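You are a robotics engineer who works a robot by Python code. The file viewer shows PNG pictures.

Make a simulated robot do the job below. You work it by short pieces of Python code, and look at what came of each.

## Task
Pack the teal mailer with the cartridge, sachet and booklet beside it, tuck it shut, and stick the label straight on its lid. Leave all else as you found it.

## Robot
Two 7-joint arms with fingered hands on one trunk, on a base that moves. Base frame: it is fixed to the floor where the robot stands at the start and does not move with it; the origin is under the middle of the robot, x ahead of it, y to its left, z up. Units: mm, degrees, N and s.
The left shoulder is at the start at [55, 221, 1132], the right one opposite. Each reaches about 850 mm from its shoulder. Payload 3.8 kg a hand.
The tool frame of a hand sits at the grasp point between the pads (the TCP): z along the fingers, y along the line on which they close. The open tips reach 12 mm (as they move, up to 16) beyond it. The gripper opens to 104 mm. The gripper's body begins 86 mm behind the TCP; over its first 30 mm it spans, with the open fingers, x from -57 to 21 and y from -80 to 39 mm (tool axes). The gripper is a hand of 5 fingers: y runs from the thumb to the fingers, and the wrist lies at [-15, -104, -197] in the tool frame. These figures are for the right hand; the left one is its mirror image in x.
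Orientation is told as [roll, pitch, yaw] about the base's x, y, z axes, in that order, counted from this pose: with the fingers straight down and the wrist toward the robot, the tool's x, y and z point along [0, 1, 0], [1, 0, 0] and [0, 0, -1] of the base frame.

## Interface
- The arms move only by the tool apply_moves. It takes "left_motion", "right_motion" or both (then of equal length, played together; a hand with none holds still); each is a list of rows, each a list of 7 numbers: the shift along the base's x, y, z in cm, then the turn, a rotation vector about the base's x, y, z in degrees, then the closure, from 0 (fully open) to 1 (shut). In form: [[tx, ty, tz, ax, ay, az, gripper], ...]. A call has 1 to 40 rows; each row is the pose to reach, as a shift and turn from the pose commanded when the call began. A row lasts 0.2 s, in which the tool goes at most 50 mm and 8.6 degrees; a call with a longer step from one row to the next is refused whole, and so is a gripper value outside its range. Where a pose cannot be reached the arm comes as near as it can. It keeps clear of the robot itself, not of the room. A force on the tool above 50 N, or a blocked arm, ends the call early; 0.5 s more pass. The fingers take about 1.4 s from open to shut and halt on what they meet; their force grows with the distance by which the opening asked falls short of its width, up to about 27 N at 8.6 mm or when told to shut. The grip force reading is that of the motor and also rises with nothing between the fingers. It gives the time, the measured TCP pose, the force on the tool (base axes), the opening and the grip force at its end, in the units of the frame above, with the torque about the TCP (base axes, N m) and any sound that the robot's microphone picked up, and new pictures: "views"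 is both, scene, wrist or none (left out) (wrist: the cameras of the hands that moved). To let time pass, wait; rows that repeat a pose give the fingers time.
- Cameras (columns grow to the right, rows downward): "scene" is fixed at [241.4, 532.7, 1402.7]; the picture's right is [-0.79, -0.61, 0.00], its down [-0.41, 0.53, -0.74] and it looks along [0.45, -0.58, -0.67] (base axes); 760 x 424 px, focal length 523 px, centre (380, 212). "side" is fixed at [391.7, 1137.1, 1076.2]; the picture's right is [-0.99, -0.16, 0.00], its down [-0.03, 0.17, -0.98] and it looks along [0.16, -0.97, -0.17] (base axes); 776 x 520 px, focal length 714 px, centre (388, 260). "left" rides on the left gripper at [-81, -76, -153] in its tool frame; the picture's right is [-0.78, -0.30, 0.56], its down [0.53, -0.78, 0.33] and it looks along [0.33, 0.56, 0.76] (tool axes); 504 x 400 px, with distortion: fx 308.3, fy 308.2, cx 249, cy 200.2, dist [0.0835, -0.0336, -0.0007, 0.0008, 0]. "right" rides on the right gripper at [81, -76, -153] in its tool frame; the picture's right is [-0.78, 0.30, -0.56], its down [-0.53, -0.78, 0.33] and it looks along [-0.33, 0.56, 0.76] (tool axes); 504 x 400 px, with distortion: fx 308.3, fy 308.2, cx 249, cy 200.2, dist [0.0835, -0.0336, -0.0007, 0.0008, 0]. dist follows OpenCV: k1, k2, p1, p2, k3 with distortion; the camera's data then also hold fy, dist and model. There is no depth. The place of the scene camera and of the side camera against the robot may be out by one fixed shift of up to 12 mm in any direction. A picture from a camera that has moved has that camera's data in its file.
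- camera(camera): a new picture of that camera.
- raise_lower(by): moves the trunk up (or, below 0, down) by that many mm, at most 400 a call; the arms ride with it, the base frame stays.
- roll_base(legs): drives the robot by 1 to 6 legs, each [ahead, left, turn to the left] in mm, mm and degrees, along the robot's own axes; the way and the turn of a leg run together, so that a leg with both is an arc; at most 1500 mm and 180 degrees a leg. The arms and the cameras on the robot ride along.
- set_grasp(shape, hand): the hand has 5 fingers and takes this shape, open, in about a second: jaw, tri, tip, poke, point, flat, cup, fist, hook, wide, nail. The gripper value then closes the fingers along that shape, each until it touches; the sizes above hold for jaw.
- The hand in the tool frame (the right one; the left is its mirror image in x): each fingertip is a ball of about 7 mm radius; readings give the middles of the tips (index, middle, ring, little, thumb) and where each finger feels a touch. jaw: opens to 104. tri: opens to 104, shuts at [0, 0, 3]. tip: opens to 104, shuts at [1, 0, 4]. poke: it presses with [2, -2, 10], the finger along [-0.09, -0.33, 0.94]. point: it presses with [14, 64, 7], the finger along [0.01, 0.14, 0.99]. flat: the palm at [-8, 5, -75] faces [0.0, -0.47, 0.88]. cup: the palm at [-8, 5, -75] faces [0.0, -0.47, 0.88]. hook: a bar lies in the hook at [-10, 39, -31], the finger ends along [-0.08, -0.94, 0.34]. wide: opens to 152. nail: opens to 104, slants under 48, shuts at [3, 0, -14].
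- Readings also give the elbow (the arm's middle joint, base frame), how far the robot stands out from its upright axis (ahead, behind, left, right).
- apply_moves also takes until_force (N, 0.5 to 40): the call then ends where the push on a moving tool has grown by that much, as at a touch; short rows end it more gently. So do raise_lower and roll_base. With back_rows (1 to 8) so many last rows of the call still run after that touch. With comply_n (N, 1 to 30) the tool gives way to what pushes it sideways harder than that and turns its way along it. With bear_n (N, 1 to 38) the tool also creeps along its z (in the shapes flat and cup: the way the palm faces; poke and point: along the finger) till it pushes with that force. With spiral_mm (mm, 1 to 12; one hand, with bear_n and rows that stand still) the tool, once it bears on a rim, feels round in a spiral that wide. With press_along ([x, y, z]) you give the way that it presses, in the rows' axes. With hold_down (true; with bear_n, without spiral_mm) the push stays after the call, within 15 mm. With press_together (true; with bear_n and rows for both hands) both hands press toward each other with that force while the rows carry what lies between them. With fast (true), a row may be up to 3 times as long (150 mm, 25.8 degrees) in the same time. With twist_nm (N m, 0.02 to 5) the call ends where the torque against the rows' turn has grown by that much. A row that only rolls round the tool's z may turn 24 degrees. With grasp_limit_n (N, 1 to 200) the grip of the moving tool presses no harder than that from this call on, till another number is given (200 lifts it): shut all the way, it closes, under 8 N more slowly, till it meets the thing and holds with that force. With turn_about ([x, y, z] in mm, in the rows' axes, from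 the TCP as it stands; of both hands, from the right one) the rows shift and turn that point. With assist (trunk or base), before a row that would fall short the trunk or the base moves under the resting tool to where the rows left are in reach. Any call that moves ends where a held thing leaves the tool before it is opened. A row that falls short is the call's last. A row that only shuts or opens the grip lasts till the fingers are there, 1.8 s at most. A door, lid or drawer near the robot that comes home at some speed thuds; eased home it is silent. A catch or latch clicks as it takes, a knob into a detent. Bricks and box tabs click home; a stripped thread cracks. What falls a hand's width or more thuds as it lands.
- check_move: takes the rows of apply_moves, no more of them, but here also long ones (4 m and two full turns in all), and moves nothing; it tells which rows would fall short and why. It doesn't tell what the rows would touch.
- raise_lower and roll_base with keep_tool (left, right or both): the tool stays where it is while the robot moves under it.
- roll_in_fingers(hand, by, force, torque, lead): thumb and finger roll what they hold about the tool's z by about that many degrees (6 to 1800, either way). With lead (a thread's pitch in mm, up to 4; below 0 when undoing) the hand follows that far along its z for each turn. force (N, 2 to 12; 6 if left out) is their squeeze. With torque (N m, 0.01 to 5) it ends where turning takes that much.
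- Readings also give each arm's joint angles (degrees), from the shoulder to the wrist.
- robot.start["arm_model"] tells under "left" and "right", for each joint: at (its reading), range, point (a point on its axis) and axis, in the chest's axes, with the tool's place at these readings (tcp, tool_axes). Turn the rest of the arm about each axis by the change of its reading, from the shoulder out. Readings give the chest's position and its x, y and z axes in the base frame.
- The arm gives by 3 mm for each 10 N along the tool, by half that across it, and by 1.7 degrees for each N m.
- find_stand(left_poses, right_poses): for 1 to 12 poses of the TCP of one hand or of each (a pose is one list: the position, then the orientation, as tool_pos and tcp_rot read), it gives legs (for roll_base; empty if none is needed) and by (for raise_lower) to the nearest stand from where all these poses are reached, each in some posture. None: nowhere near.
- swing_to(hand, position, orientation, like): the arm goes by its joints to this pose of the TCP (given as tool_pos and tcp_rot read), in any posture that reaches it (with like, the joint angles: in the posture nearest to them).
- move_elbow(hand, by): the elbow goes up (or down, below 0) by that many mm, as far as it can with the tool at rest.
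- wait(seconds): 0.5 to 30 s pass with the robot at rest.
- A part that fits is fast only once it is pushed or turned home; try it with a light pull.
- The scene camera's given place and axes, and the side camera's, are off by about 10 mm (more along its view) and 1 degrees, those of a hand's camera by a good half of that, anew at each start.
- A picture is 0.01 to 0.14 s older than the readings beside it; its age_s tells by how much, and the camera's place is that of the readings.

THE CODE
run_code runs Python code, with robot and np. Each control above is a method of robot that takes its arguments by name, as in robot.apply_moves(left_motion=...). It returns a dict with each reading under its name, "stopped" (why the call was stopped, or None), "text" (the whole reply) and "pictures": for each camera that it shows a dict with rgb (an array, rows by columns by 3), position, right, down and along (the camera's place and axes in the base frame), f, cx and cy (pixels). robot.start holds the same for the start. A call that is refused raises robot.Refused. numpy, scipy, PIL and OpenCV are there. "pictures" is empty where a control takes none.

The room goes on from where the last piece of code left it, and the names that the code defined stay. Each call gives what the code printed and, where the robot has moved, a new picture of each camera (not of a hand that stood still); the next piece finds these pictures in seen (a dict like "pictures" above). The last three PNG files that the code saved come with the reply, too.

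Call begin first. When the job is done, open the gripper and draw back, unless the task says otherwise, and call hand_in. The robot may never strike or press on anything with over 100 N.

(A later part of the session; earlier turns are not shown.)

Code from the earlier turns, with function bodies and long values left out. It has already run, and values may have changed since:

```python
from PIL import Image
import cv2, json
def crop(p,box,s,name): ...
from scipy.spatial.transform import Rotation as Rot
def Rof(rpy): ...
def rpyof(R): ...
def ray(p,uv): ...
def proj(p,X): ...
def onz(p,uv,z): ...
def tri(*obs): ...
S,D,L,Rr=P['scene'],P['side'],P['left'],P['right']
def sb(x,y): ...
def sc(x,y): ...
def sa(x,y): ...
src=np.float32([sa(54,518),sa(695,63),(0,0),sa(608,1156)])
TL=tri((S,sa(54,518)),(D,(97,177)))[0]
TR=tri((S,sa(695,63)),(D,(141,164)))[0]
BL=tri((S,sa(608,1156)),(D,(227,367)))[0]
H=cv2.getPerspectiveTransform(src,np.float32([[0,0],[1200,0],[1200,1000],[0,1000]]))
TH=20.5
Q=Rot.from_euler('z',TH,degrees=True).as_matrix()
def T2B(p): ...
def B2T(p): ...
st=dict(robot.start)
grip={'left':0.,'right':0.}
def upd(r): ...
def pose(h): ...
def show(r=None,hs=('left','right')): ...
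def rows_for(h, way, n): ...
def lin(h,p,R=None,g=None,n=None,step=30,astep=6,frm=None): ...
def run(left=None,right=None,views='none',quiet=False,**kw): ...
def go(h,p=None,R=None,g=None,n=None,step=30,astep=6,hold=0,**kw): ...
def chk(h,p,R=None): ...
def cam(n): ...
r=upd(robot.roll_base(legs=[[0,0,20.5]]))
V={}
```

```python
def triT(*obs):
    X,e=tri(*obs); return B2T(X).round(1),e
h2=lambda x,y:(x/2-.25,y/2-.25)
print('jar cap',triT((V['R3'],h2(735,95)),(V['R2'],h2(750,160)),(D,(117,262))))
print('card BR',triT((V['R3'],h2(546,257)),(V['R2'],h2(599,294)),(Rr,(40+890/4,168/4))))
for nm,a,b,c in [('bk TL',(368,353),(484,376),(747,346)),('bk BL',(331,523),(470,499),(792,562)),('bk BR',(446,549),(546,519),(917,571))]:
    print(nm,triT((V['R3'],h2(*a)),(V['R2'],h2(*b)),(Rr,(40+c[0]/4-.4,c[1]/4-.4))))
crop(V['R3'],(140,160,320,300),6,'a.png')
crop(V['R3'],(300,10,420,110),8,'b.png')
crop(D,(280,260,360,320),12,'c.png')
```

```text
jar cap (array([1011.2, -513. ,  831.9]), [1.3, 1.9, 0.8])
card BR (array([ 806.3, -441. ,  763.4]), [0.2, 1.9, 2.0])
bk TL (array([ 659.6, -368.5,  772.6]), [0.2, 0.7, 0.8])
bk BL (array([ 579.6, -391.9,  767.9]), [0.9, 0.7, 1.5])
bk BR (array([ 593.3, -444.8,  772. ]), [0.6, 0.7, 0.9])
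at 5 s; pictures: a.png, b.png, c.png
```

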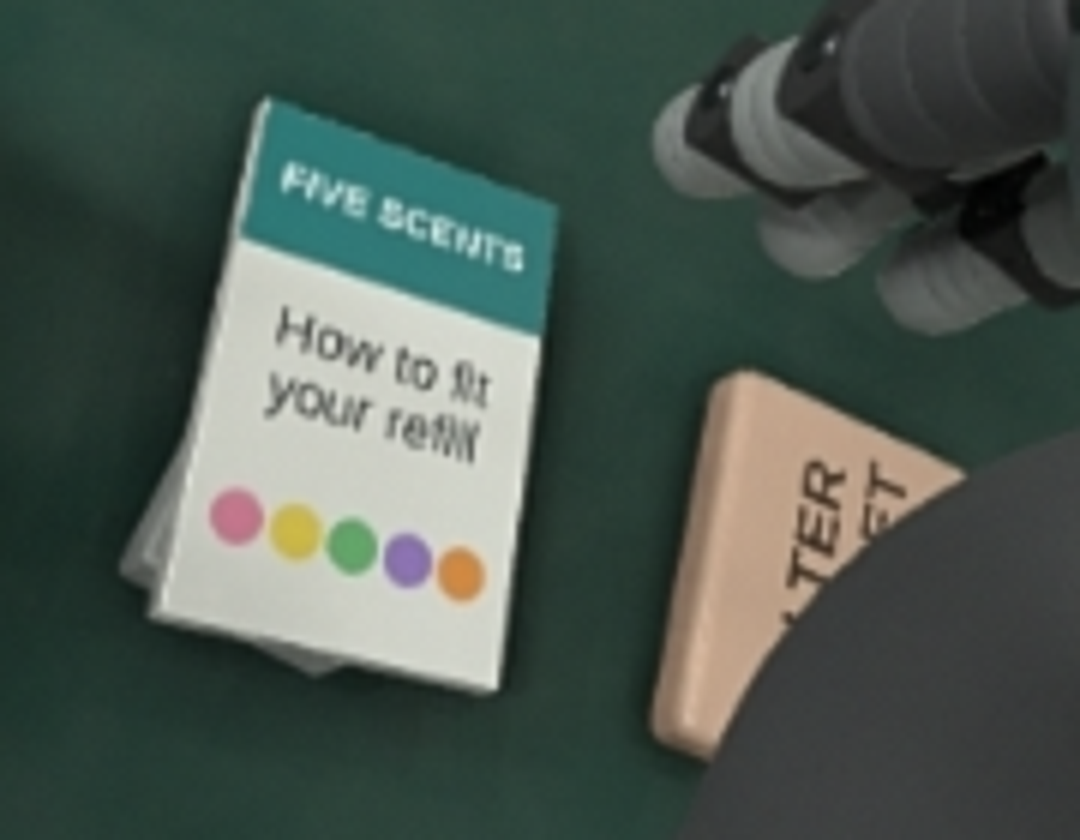

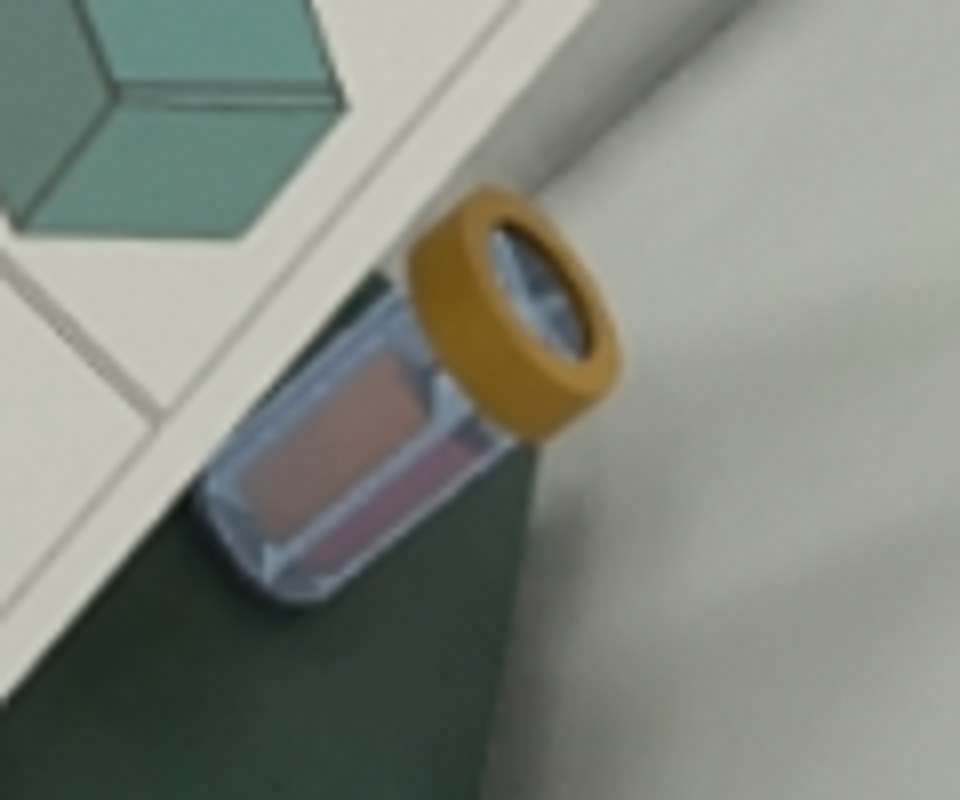

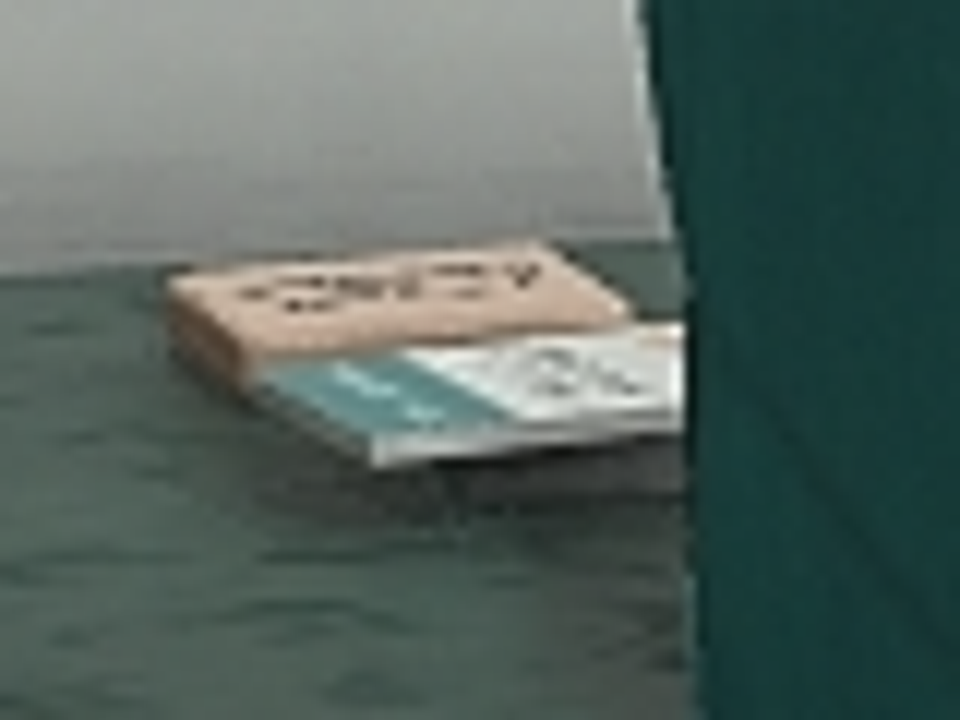

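```python
print('wall base',[B2T(onz(S,uv,0)).round() for uv in [(475,343),(582,372)]])
go('right',[500,-450,880],[0,0,0])
go('right',[500,-450,795],[0,0,0],step=20); 
V['R4']=cam('right'); V['S4']=cam('scene'); V['D4']=cam('side'); tips={'4':(pose('right'),st['right_fingertips'])}
r=go('right',[500,-450,755],step=4,until_force=3)
print(r['text'])
go('right',[500,-450,800],step=20)
go('right',[520,-420,900],[0,0,0])
```

```text
wall base [array([ 403., -561.,   -0.]), array([  81., -555.,    0.])]
right pos [ 499.6 -450.8  881.7] rpy [-0.1 -0.3 -0.1] F [0.2 0.7 0.1] open 103.9 gf 0.0 q [22, 28, 26, 106, 35, -93, -14]
right pos [ 499.7 -448.2  797.6] rpy [-0.1 -0.1 -0.1] F [-0.4  0.5  0.2] open 103.9 gf 0.0 q [16, 23, 25, 101, 32, -81, -18]
STOPPED: stopped in row 9 (right hand): the force on the tool changed by as much as was asked; the commanded pose now lies on the row's line, as far along as the tool got
right pos [ 500.1 -449.4  771.7] rpy [-0.1 -0.2 -0.2] F [ 0.2 -0.1 -0.1] open 103.9 gf 0.1 q [14, 22, 25, 99, 32, -77, -20]
time: 9.8
left_tool_pos: [338.8, 265.4, 914.4]
left_tcp_rot: [0.0, 0.0, 20.4]
left_wrist_force: [-0.9, -0.3, 0.2]
left_torque: [0.0, 0.04, 0.0]
left_opening: 103.7
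left_grip_force: 0.1
left_shape: jaw
left_fingertips: [[-5.5, 58.0, 2.3], [11.7, 58.9, 3.3], [27.6, 59.9, -0.3], [43.0, 57.2, -18.3], [-0.4, -59.6, 1.9]]
left_joint angles: [20.6, 10.7, -19.9, 141.5, 0.7, -114.1, 22.7]
left_elbow: [39.7, 297.0, 854.0]
right_tool_pos: [625.8, -245.8, 771.7]
right_tcp_rot: [-0.1, -0.2, 20.3]
right_wrist_force: [0.2, 0.0, -0.1]
right_torque: [0.01, 0.01, 0.02]
right_opening: 103.9
right_grip_force: 0.1
right_shape: jaw
right_fingertips: [[6.6, 58.1, 2.5], [-11.1, 58.1, 3.9], [-28.3, 59.5, -0.2], [-43.5, 57.1, -18.8], [-0.5, -59.2, 2.6]]
right_joint angles: [14.3, 22.2, 25.0, 98.9, 31.7, -77.2, -19.6]
right_elbow: [219.5, -284.4, 870.4]
right joints allow a turn about the tool's z of: [190.0, -120.0]
trunk travel left (down, up): [-211.0, 245.0]
robot x, y, heading: [0.6, -2.7, 20.7]
stands out: [577.0, 356.0, 334.0, 511.0]
chest position: [14.3, 5.7, 1138.5]
chest axes: [[0.9254, 0.3446, -0.1578], [-0.349, 0.9371, 0.0], [0.1479, 0.0551, 0.9875]]
stopped in row 9 (right hand): the force on the tool changed by as much as was asked; the commanded pose now lies on the row's line, as far along as the tool got
right pos [ 500.8 -450.1  800.2] rpy [-0.1 -0.1 -0.2] F [-0.7 -0.3  0.1] open 103.9 gf 0.0 q [16, 24, 25, 101, 32, -81, -18]
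right pos [ 519.2 -418.9  900.4] rpy [-0.1 -0.1 -0.2] F [-0.3  0.1 -0.7] open 103.9 gf 0.1 q [27, 28, 20, 107, 32, -95, -9]
at 12 s; pictures: scene, right, side
```

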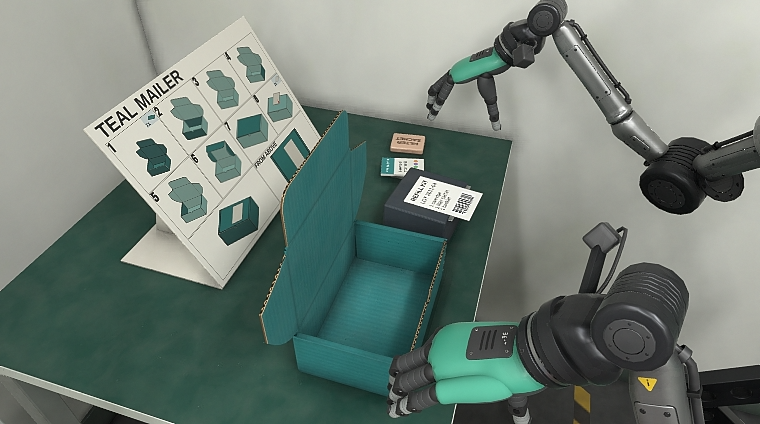

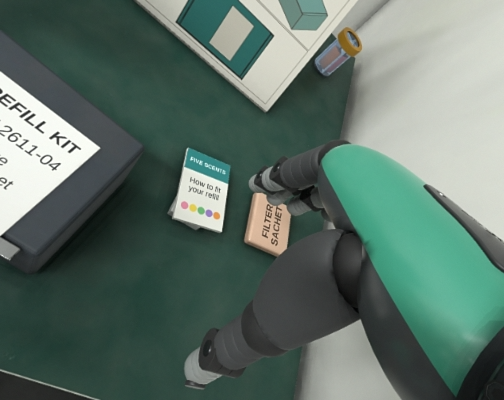

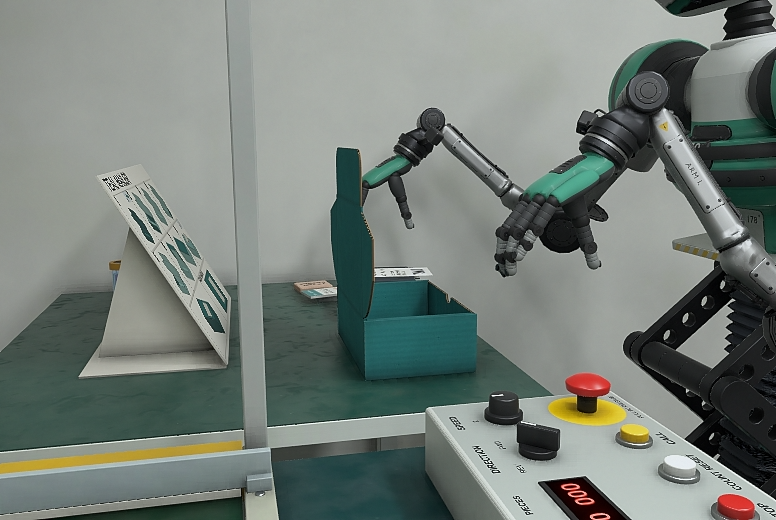

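```python
V['R5']=seen['right']
go('right',[570,-370,900],[0,0,45]); V['R6']=cam('right'); V['S6']=cam('scene'); V['D6']=cam('side'); tips['6']=(pose('right'),st['right_fingertips'])
go('right',[560,-330,900],[0,0,85]); V['R7']=cam('right'); V['S7']=cam('scene'); V['D7']=cam('side'); tips['7']=(pose('right'),st['right_fingertips'])
print(st['stands out'],B2T(st['right_elbow']))
crop(V['R4'],(0,0,504,400),2,'a.png');crop(V['R6'],(0,0,504,400),2,'b.png');crop(V['R7'],(0,0,504,400),2,'c.png')
```

```text
right pos [ 570.4 -371.8  896.9] rpy [ 0.1  0.5 45.7] F [ 0.  -0.2  0.2] open 103.9 gf 0.0 q [46, 31, 8, 80, 54, -99, -48]
right pos [ 561. -329.  901.] rpy [ 0.1 -0.1 84.8] F [-0.8 -0.4 -0.8] open 103.9 gf 0.0 q [59, 38, -15, 65, 77, -106, -76]
[626.0, 356.0, 334.0, 490.0] [ 253.3 -392.2 1003.9]
at 16 s; pictures: scene, right, side, a.png, b.png, c.png
```

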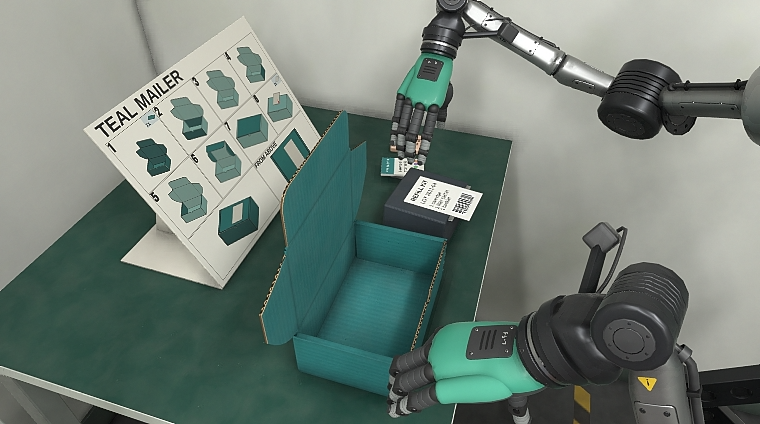

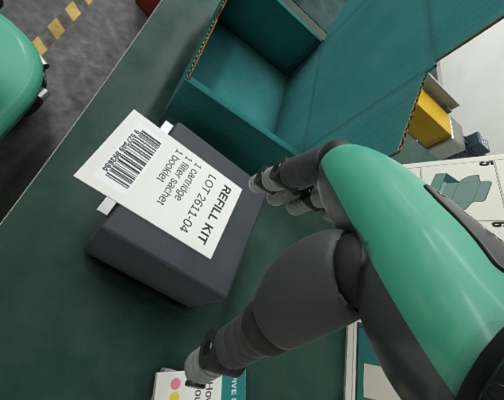

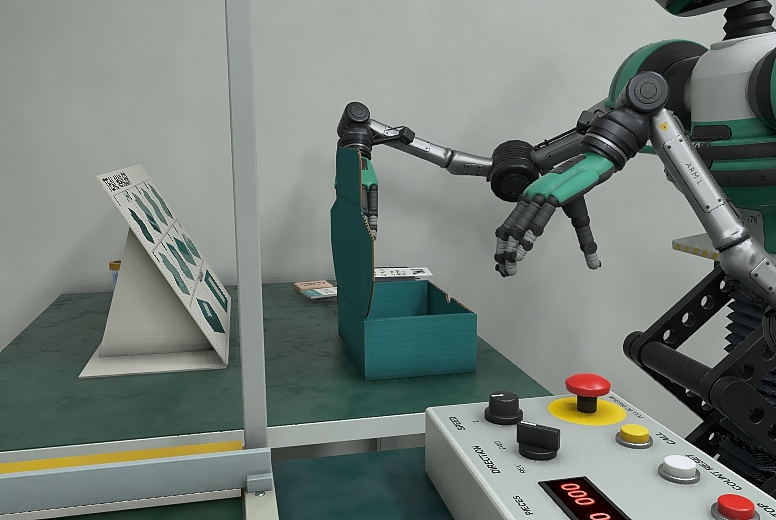

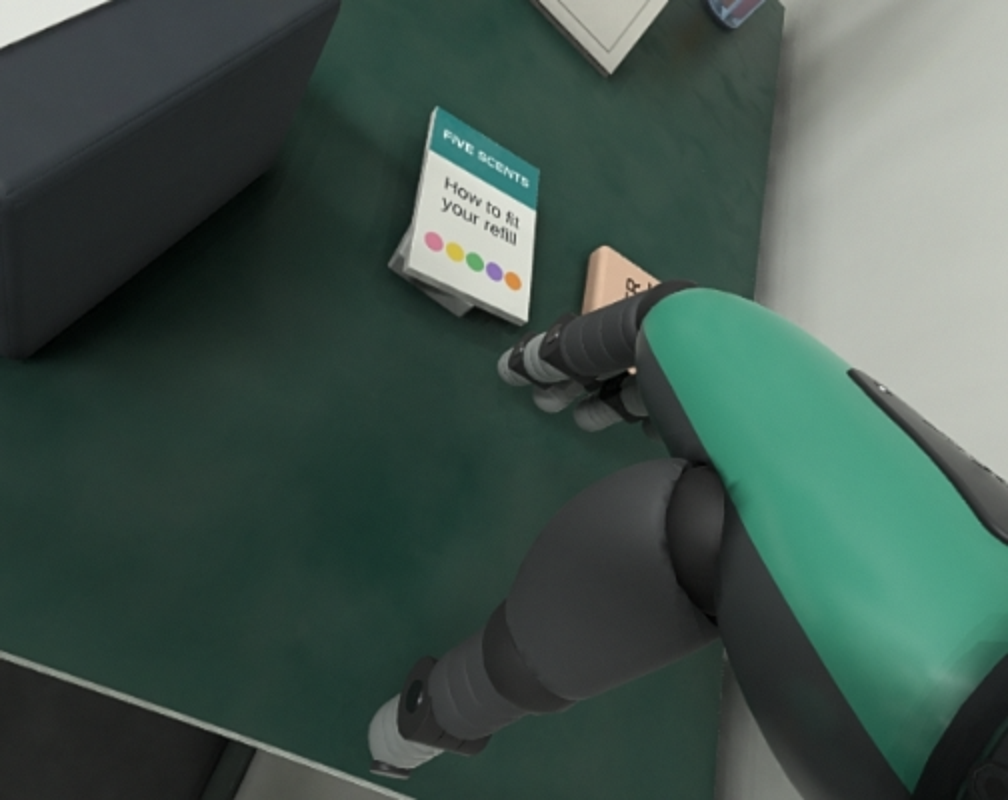

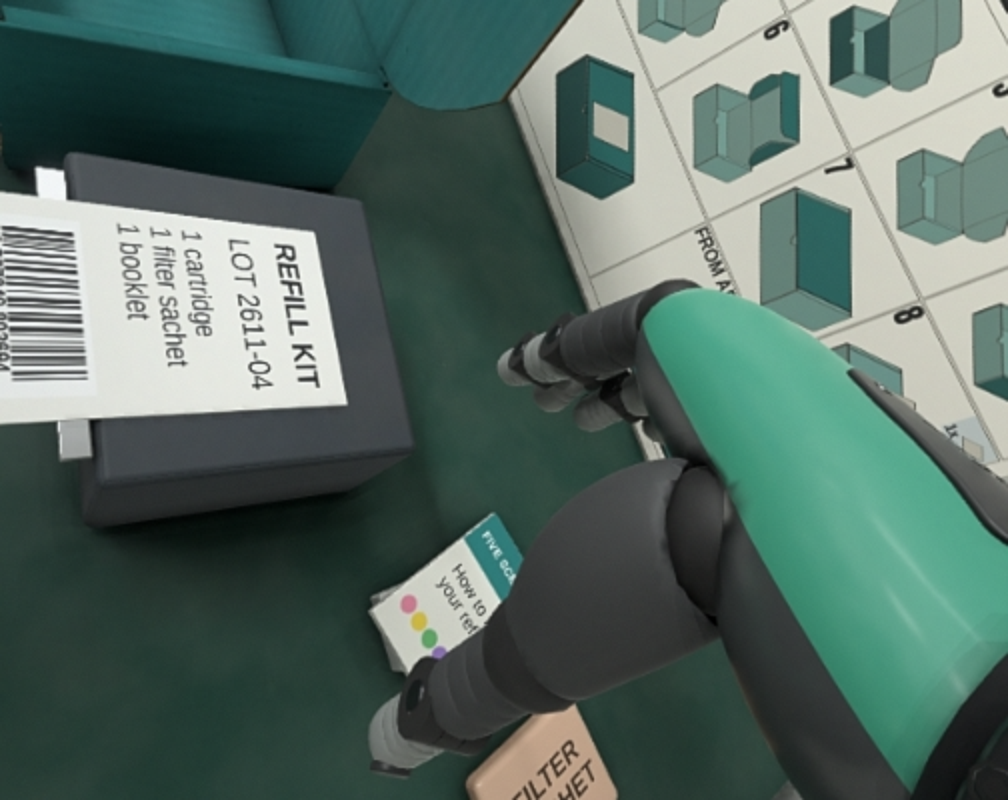

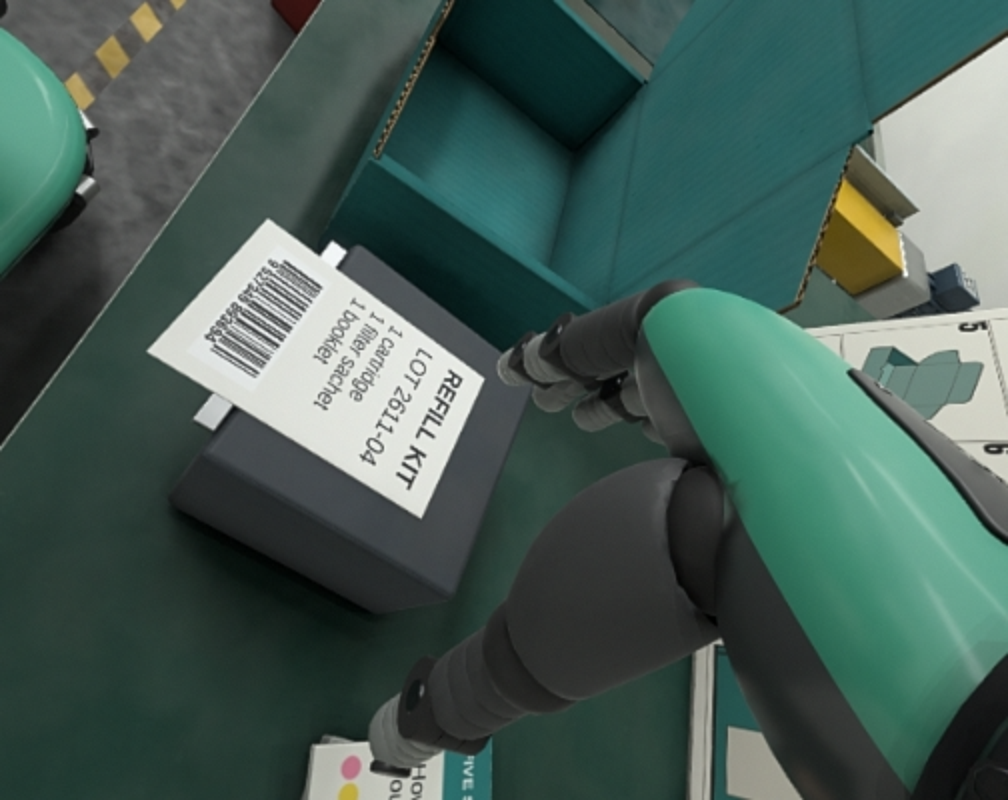

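```python
from scipy.optimize import least_squares
V['S']=S;V['D']=D
r0=lambda x,y:(40+(x+.5)/4-.5,(y+.5)/4-.5)
l0=lambda x,y:(150+(x+.5)/3.3-.5,(y+.5)/3.3-.5)
sb=lambda x,y:(240+(x+.5)/3.5-.5,90+(y+.5)/3.5-.5)
sc=lambda x,y:(260+(x+.5)/4-.5,130+(y+.5)/4-.5)
sa=lambda x,y:(70+(x+.5)/4-.5,(y+.5)/4-.5)
F={
'LTL':{'R0':r0(377,222),'R2':h2(259,301),'R6':h2(314,232),'R7':h2(484,378),'S':sb(574,391),'L0':l0(655,95)},
'LTR':{'R0':r0(659,381),'R2':h2(396,409),'R3':h2(143,393),'R6':h2(347,404),'R7':h2(421,518),'S':sb(632,301),'R5':(99.5,149)},
'LBL':{'R0':r0(222,606),'R2':h2(34,516),'R7':h2(269,219),'L0':l0(972,218),'D':sc(691,582)},
'LBR':{'R0':r0(573,741),'R2':h2(238,638),'R7':h2(147,351),'S':sb(850,361),'D':sc(668,549)},
'bTL':{'R3':(140+268/6-.4,160+97/6-.4),'R2':h2(485,376),'R0':r0(749,346),'R4':h2(438,107),'R6':h2(494,513),'S':sb(493,293),'D':(280+372/12-.5,260+435/12-.5)},
'bBR':{'R3':(140+498/6-.4,160+689/6-.4),'R2':h2(546,518),'R0':r0(917,569),'R4':h2(527,321),'S':sb(644,240)},
'pink':{'R3':(140+236/6-.4,160+516/6-.4),'R2':h2(488,477),'R0':r0(807,516),'R4':h2(434,242),'R6':h2(408,604),'R7':h2(351,768)},
'card':{'R3':h2(546,255),'R2':h2(599,292),'R0':r0(890,166),'R4':h2(609,72)},
'bxFLt':{'S':sb(585,967),'D':sc(866,735),'L1':(333,172)},
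'bxFLb':{'S':sb(578,1087),'D':sc(862,966),'L1':(358,203)},
'bxBLt':{'S':sb(188,860),'D':sc(416,765),'L1':(273,80)},
'bxBLb':{'S':sb(205,978),'D':sc(421,1001)},
'bxFRt':{'L0':l0(724,372),'D':sc(676,600),'R1':(207,245)},
'hingeR':{'L0':l0(380,238),'S':sb(403,457),'R2':h2(162,94),'R6':h2(386,84),'R1':(250,133)},
'cardTL':{'S':sa(54,518),'D':(97,177)},'cardTR':{'S':sa(695,63),'D':(141,164)},'cardBL':{'S':sa(608,1156),'D':(227,367)},
}
def kind(k): return {'R':'right','L':'left','S':'scene','D':'side'}[k[0]]
CAL={k:np.zeros(6) for k in('right','left','scene','side')}
def corr(p,x):
    M=np.stack([p['right'],p['down'],p['along']],1)
    U,_,W=np.linalg.svd(M);M=U@W
    M2=M@Rot.from_rotvec(x[3:],degrees=True).as_matrix()
    q=dict(p);q['position']=np.array(p['position'])+M@x[:3];q['right'],q['down'],q['along']=M2.T
    return q
names=list(F)
X0=np.array([tri(*[(V[k],uv) for k,uv in F[n].items()])[0] for n in names])
known=[]  # (view,uv,X base,sigma)
def res(x):
    c={k:x[6*i:6*i+6] for i,k in enumerate(CAL)};X=x[24:].reshape(-1,3);out=[]
    cv={k:corr(V[k],c[kind(k)]) for k in V}
    for n,Xi in zip(names,X):
        for k,uv in F[n].items(): out+=list((proj(cv[k],Xi)[0]-uv)/0.6)
        if n in('bxFLb','bxBLb'): out.append((Xi[2]-760.5)/1)
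    for k,uv,Xk,s in known: out+=list((proj(cv[k],Xk)[0]-uv)/s)
    for k in c:
        s=(5,.5) if k in('left','right') else (12,1)
        out+=list(c[k][:3]/s[0])+list(c[k][3:]/s[1])
    return np.array(out)
def solve():
    so=least_squares(res,np.r_[np.zeros(24),X0.ravel()],loss='soft_l1')
    for i,k in enumerate(CAL): CAL[k]=so.x[6*i:6*i+6];print(k,np.round(CAL[k],2).tolist())
    for n,Xi in zip(names,so.x[24:].reshape(-1,3)):
        print(n,B2T(Xi).round(1),{k:round(float(np.linalg.norm(proj(corr(V[k],CAL[kind(k)]),Xi)[0]-uv)),1) for k,uv in F[n].items()})
solve()
def C(p,k): return corr(p,CAL[k])
def tipsB(ps,ft): return np.array([T2B(ps[0]+ps[1]@np.array(f)) for f in ft])
def mark(p,k,Xs,box,s,name,lines=False):
    im=Image.fromarray(p['rgb']).crop(box); im=np.array(im.resize((int(im.width*s),int(im.height*s)),Image.BICUBIC))
    for uv in proj(C(p,k),Xs):
        cv2.circle(im,(int(round((uv[0]-box[0]+.5)*s)),int(round((uv[1]-box[1]+.5)*s))),3,(255,0,0),-1)
    Image.fromarray(im).save(name)
mark(V['R7'],'right',tipsB(*tips['7']),(160,140,360,400),4,'a.png')
mark(V['S7'],'scene',tipsB(*tips['7']),(360,90,480,190),8,'b.png')
mark(V['D4'],'side',np.r_[tipsB(*tips['4']),tipsB(pose('left'),st['left_fingertips'])],(340,200,620,310),4,'c.png')
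```

```text
right [5.09, 1.43, -0.01, 0.24, -0.23, -0.23]
left [-6.16, -2.52, -7.25, 0.51, 0.1, 0.1]
scene [3.9, 6.12, 1.28, 1.2, -0.54, -1.39]
side [-6.03, 5.6, -18.72, 0.01, -0.16, 0.24]
LTL [ 577.5 -237.2  833. ] {'R0': 0.8, 'R2': 0.9, 'R6': 0.6, 'R7': 0.4, 'S': 0.9, 'L0': 0.4}
LTR [ 567.9 -313.1  833.6] {'R0': 0.4, 'R2': 1.2, 'R3': 0.3, 'R6': 0.3, 'R7': 1.0, 'S': 0.4, 'R5': 1.3}
LBL [ 464.2 -224.1  833.7] {'R0': 1.8, 'R2': 0.1, 'R7': 0.5, 'L0': 0.3, 'D': 0.2}
LBR [ 455.  -299.9  833.8] {'R0': 0.9, 'R2': 0.4, 'R7': 0.1, 'S': 0.3, 'D': 0.2}
bTL [ 661.8 -372.   773.7] {'R3': 0.2, 'R2': 0.5, 'R0': 0.7, 'R4': 1.1, 'R6': 1.4, 'S': 0.3, 'D': 0.3}
bBR [ 593.9 -447.2  775. ] {'R3': 0.3, 'R2': 1.3, 'R0': 0.4, 'R4': 0.0, 'S': 0.1}
pink [ 597.3 -398.6  774.3] {'R3': 0.5, 'R2': 0.8, 'R0': 0.2, 'R4': 0.4, 'R6': 1.2, 'R7': 0.9}
card [ 811.  -442.8  763.6] {'R3': 0.2, 'R2': 1.4, 'R0': 0.9, 'R4': 0.2}
bxFLt [482.3  68.1 839.4] {'S': 0.5, 'D': 0.3, 'L1': 0.1}
bxFLb [482.   69.2 760.4] {'S': 0.4, 'D': 0.3, 'L1': 0.2}
bxBLt [632.6  71.  837.6] {'S': 0.2, 'D': 0.9, 'L1': 0.5}
bxBLb [632.9  72.  760.3] {'S': 0.3, 'D': 0.3}
bxFRt [ 487.8 -165.8  838.8] {'L0': 0.5, 'D': 0.9, 'R1': 2.5}
hingeR [ 635.8 -158.8  838.6] {'L0': 1.4, 'S': 0.5, 'R2': 0.2, 'R6': 0.7, 'R1': 1.2}
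cardTL [ 959.   -19.7 1021.9] {'S': 0.2, 'D': 0.2}
cardTR [ 961.5 -442.  1021.5] {'S': 0.1, 'D': 0.1}
cardBL [809.  -20.5 759.4] {'S': 0.0, 'D': 0.0}
at 16 s; pictures: a.png, b.png, c.png
```

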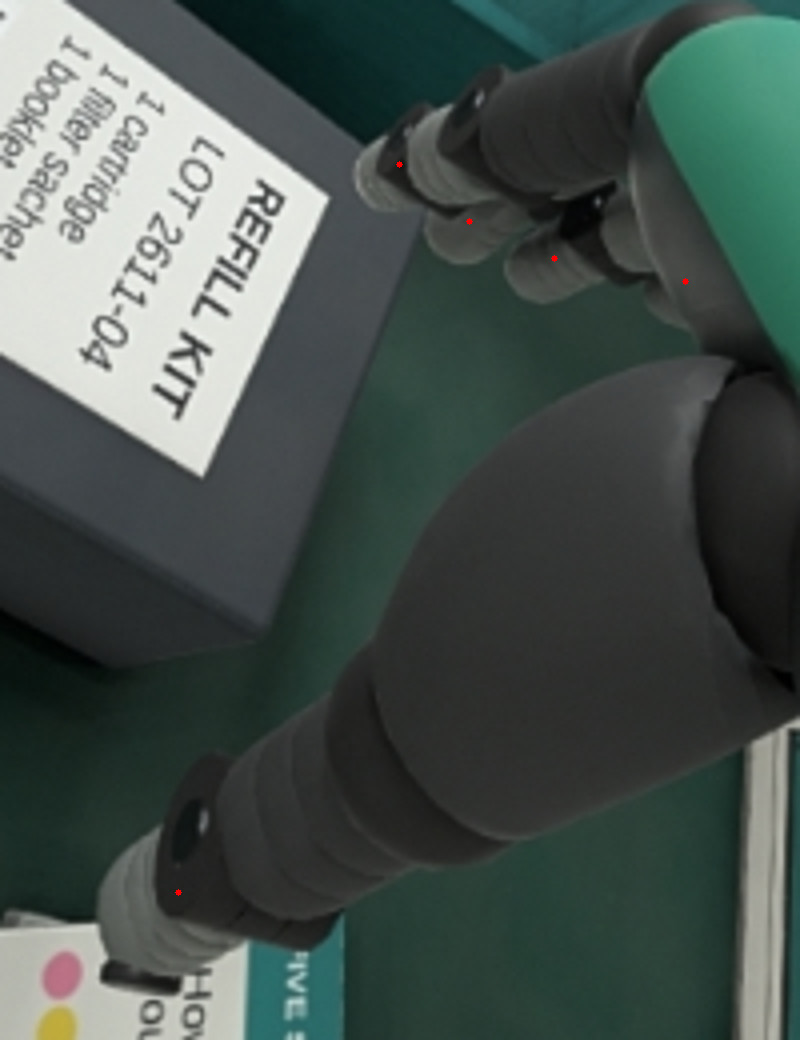

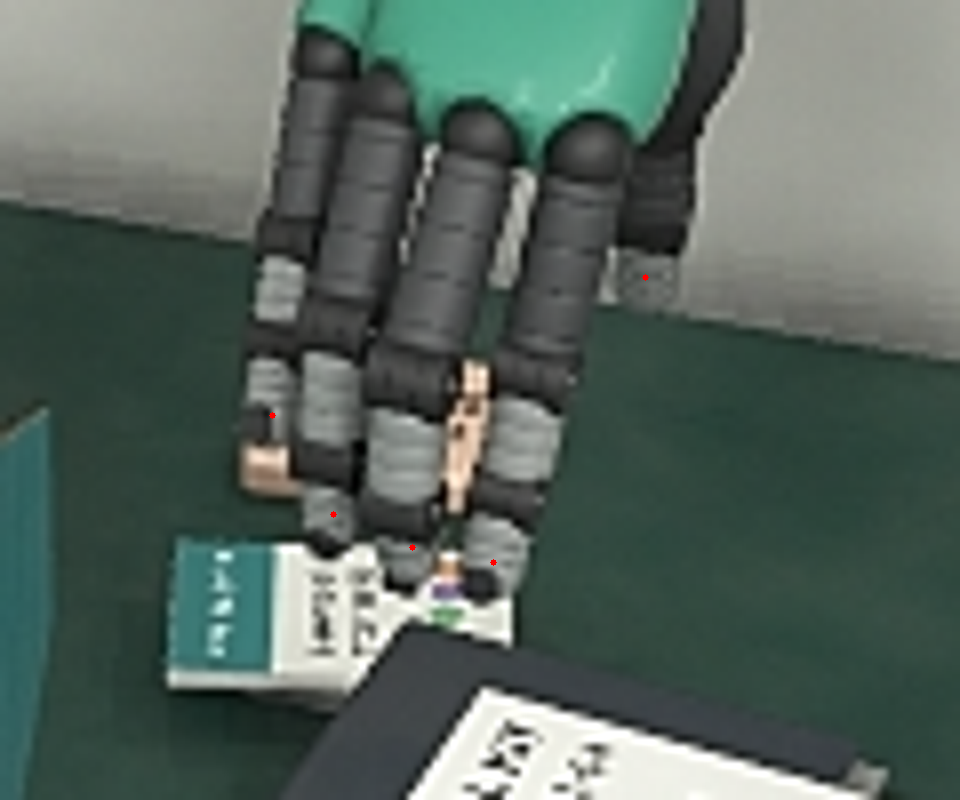

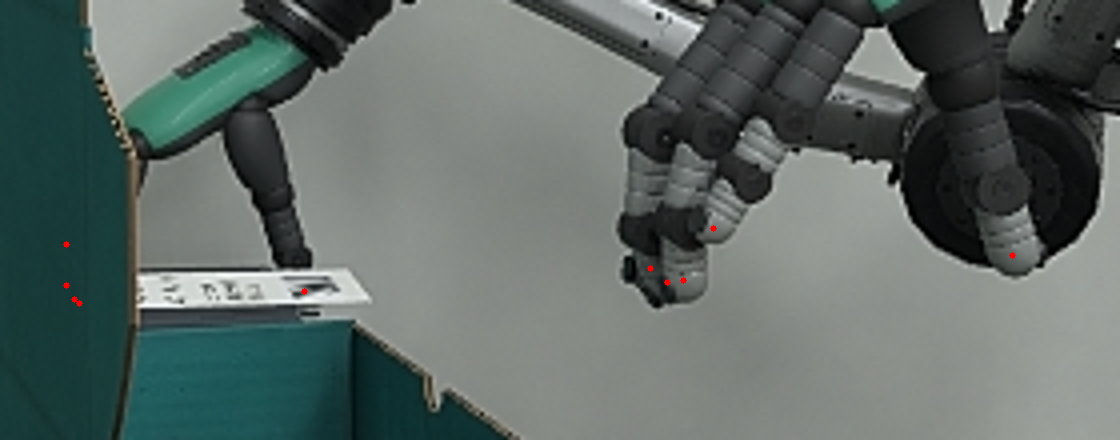

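```python
tb=tipsB(*tips['7'])
f4=lambda x,y:(160+(x+.5)/4-.5,140+(y+.5)/4-.5)
known+=[('R7',f4(391,174),tb[0],2),('R7',f4(463,228),tb[1],2),('R7',f4(542,267),tb[2],2),('R7',f4(160,912),tb[4],3)]
solve()
def cv_(k): return C(V[k],kind(k))
def tr(**o):
    X,e=tri(*[(cv_(k),uv) for k,uv in o.items()]); return B2T(X).round(1),e
def oz(k,uv,z): return B2T(onz(cv_(k),uv,z)).round(1)
print('riser',oz('R4',h2(388,266),760.5),oz('R4',h2(461,318),760.5),oz('R3',h2(320,511),760.5),oz('R3',h2(386,545),760.5))
print('sachet',[oz('R0',r0(*p),775) for p in [(958,437),(1057,459),(1083,603),(975,585)]])
print('sachet',[oz('S',sb(*p),775) for p in [(528,195),(541,152),(649,160),(642,205)]])
print('jar top',tr(R3=(300+540/8-.4,10+290/8-.4),R5=(351,40),D=(117,261)))
crop(V['R5'],(150,10,380,270),4.5,'a.png')
crop(V['R4'],(170,0,400,200),5,'b.png')
```

```text
right [6.41, 0.39, -1.71, 0.21, -0.24, -0.28]
left [-7.17, -3.06, -8.82, 0.49, 0.11, -0.01]
scene [2.17, 5.65, -1.46, 1.26, -0.45, -1.39]
side [-9.68, 8.27, -22.43, 0.22, 0.0, 0.23]
LTL [ 577.5 -237.   835.1] {'R0': 0.9, 'R2': 1.0, 'R6': 0.6, 'R7': 0.4, 'S': 0.8, 'L0': 0.4}
LTR [ 568.  -313.   835.8] {'R0': 0.4, 'R2': 1.2, 'R3': 0.3, 'R6': 0.3, 'R7': 0.8, 'S': 0.4, 'R5': 1.4}
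LBL [ 464.2 -224.   835.9] {'R0': 1.7, 'R2': 0.1, 'R7': 0.4, 'L0': 0.3, 'D': 0.3}
LBR [ 455.  -299.9  836.1] {'R0': 0.9, 'R2': 0.5, 'R7': 0.2, 'S': 0.3, 'D': 0.1}
bTL [ 661.9 -371.9  775.9] {'R3': 0.2, 'R2': 0.5, 'R0': 0.7, 'R4': 1.1, 'R6': 1.4, 'S': 0.2, 'D': 0.4}
bBR [ 593.9 -447.1  777.4] {'R3': 0.2, 'R2': 1.3, 'R0': 0.5, 'R4': 0.1, 'S': 0.2}
pink [ 597.4 -398.6  776.6] {'R3': 0.5, 'R2': 0.8, 'R0': 0.3, 'R4': 0.4, 'R6': 1.2, 'R7': 0.9}
card [ 811.1 -442.6  765.7] {'R3': 0.2, 'R2': 1.4, 'R0': 0.9, 'R4': 0.2}
bxFLt [482.9  68.1 840.1] {'S': 0.4, 'D': 0.3, 'L1': 0.1}
bxFLb [482.6  69.1 760.7] {'S': 0.5, 'D': 0.2, 'L1': 0.3}
bxBLt [633.8  71.1 838.4] {'S': 0.1, 'D': 0.8, 'L1': 0.4}
bxBLb [634.   71.6 760.5] {'S': 0.3, 'D': 0.3}
bxFRt [ 488.  -166.   840.4] {'L0': 0.5, 'D': 1.0, 'R1': 2.7}
hingeR [ 635.9 -158.7  840.6] {'L0': 1.3, 'S': 0.4, 'R2': 0.2, 'R6': 0.7, 'R1': 1.2}
cardTL [ 961.4  -20.4 1022.8] {'S': 0.2, 'D': 0.2}
cardTR [ 962.5 -442.6 1023.9] {'S': 0.0, 'D': 0.0}
cardBL [810.5 -21.1 759.9] {'S': 0.0, 'D': 0.0}
riser [ 587.8 -390.1  760.5] [ 588.6 -426.   760.5] [ 587.  -390.5  760.5] [ 587.8 -425.3  760.5]
sachet [array([ 667.4, -470.5,  775. ]), array([ 681.8, -525.9,  775. ]), array([ 611.9, -535.2,  775. ]), array([ 598.6, -476.8,  775. ])]
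sachet [array([ 673.1, -473.2,  775. ]), array([ 679.8, -521.6,  775. ]), array([ 613.5, -535.3,  775. ]), array([ 605. , -485.9,  775. ])]
jar top (array([1027.3, -514.4,  830. ]), [1.3, 3.8, 2.8])
at 16 s; pictures: a.png, b.png
```

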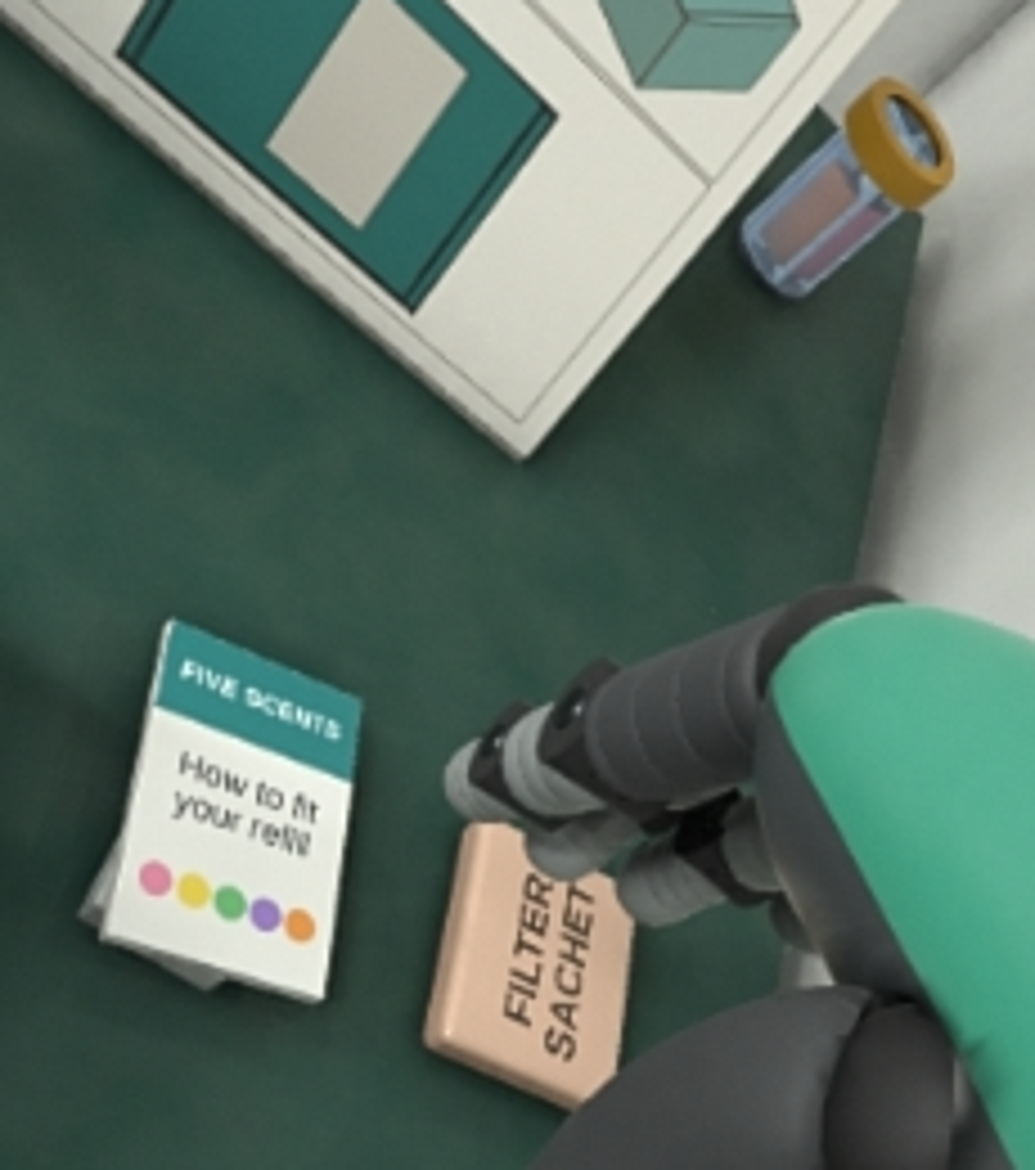

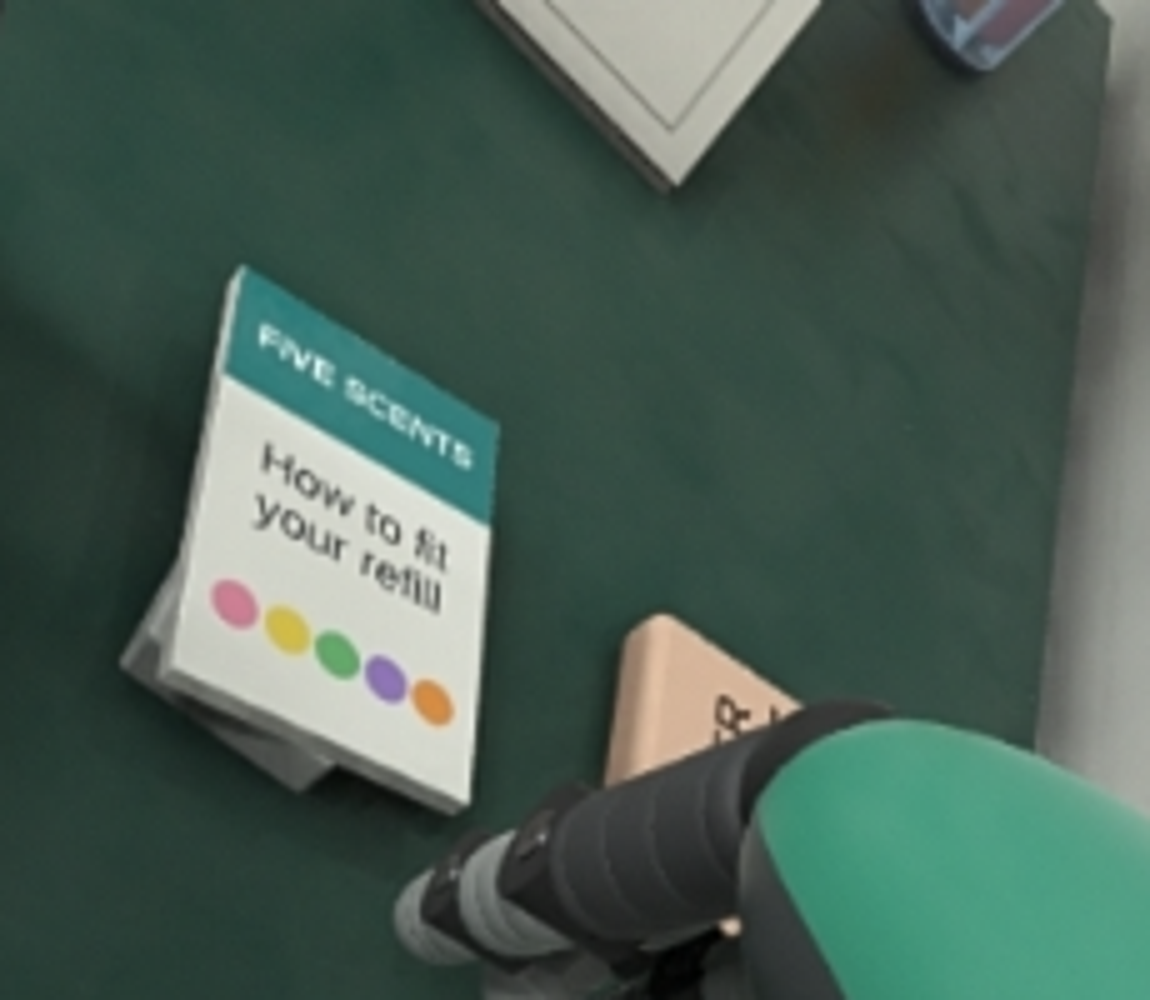

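```python
def ov(k,uv,v):
    o,d=ray(cv_(k) if isinstance(k,str) else k,uv);o=B2T(o);d=B2T(d);return (o+d*(v-o[1])/d[1]).round()
for v in (150,100,0): print('knee',ov('D7',(624,345),v),ov('D7',(673,245),v))
def Rax(z,y):
    z=np.array(z,float);z/=np.linalg.norm(z);y=np.array(y,float);y-=z*(y@z);y/=np.linalg.norm(y)
    return np.stack([np.cross(y,z),y,z],1)
def poseB(p,R): return [*map(float,T2B(p)),*map(float,rpyof(Q@R))]
def fs(left=None,right=None):
    a={}
    if left: a['left_poses']=[poseB(*x) for x in left]
    if right: a['right_poses']=[poseB(*x) for x in right]
    r=robot.find_stand(**a); print(r['text']); return r
for pitch in (0,20,35):
    Rg=Rot.from_euler('y',pitch,degrees=True).as_matrix()@Rax([np.cos(.35),np.sin(.35),0],[0,-1,0])
    print(pitch,rpyof(Rg)); fs(right=[([1027,-514,815],Rg)])
fs(right=[([1027,-514,815],Rof([0,-45,0]))])
fs(right=[([1027,-514,815],Rof([0,0,0]))])
```

```text
knee [313. 150. 810.] [253. 150. 936.]
knee [284. 100. 793.] [220. 100. 928.]
knee [225.   0. 761.] [154.   0. 911.]
0 [ 90.    0.  -69.9]
legs: [[150.0, -150.0, 0.0], [0.0, 0.0, 15.0]]
by: -200.0
20 [ 71.1   6.7 -71.1]
legs: [[150.0, -150.0, 0.0], [0.0, 0.0, 15.0]]
by: -200.0
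35 [ 56.7  11.3 -73.4]
legs: [[225.0, -150.0, 0.0], [0.0, 0.0, 15.0]]
by: -100.0
legs: [[225.0, -150.0, 0.0], [0.0, 0.0, 15.0]]
by: -100.0
legs: [[225.0, -300.0, 0.0], [0.0, 0.0, 30.0]]
by: -100.0
at 16 s; pictures: scene, side
```

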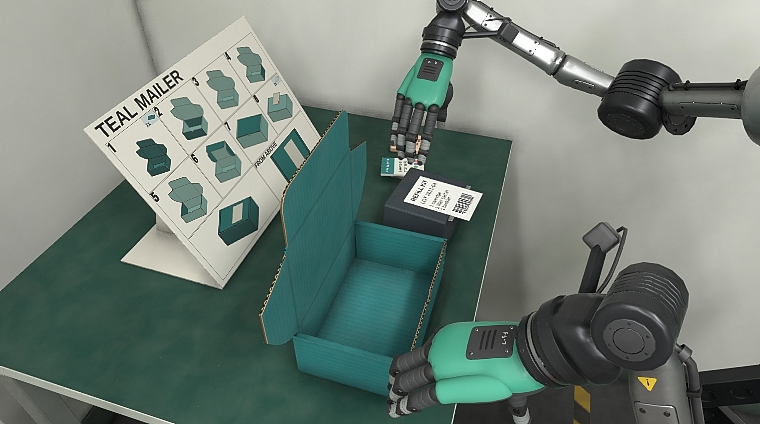

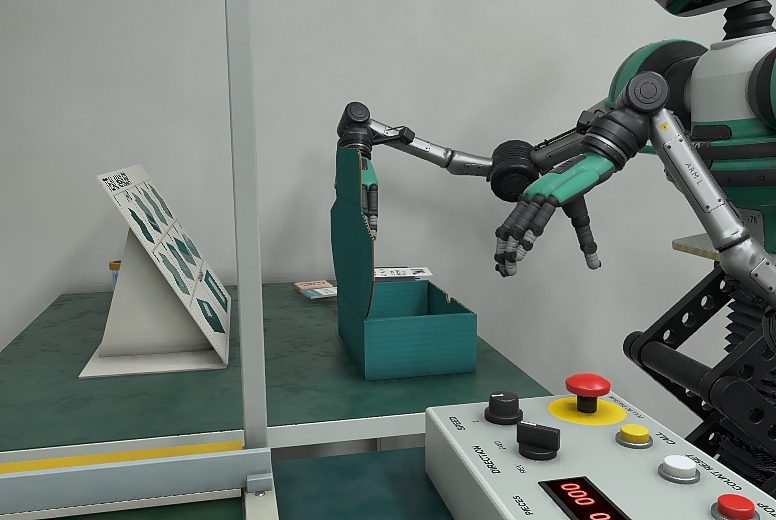

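```python
go('right',[600,-400,880],[0,0,15])
r=upd(robot.set_grasp(shape='tri',hand='right')); print(r['right_fingertips'],r['right_opening'])
bk=np.array([627.9,-409.5]); a=np.radians(15); ex=np.array([-np.sin(a),np.cos(a)]); ey=np.array([np.cos(a),np.sin(a)])
gp=bk+6*ex
go('right',[*gp,810],[0,0,15],step=20)
go('right',[*gp,795],[0,0,15],step=10,hold=1)
p=cam('right')
def markT(p,k,XT,box,s,name): mark(p,k,np.array([T2B(x) for x in XT]),box,s,name)
cs=[[*(bk+i*27.5*ex+j*42.5*ey),775.5] for i in(-1,1) for j in(-1,1)]
ps=pose('right'); tt=[ps[0]+ps[1]@np.array(f) for f in st['right_fingertips']]
markT(p,'right',cs+tt+[[t[0],t[1],773] for t in tt],(100,130,380,400),4,'a.png')
```

```text
right pos [ 598.5 -403.2  880.7] rpy [-0.2 -0.1 14.8] F [-0.1 -0.8  0.2] open 103.9 gf 0.1 q [41, 43, -4, 84, 52, -78, -15]
[[7.9, 57.8, 2.2], [-8.3, 59.0, 4.0], [-24.6, -7.3, -52.7], [-36.6, -8.8, -57.3], [-0.5, -59.2, 2.6]] 101.8
right pos [ 625.8 -401.9  809.9] rpy [ 0.2  0.  15. ] F [-0.3  0.2 -0.2] open 101.8 gf 0.0 q [42, 38, -8, 71, 50, -69, -21]
right pos [ 627.1 -404.1  794.4] rpy [ 0.2 -0.1 15. ] F [0.2 0.  0.4] open 101.8 gf 0.1 q [42, 37, -8, 70, 50, -67, -22]
at 23 s; pictures: scene, right, side, a.png
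```

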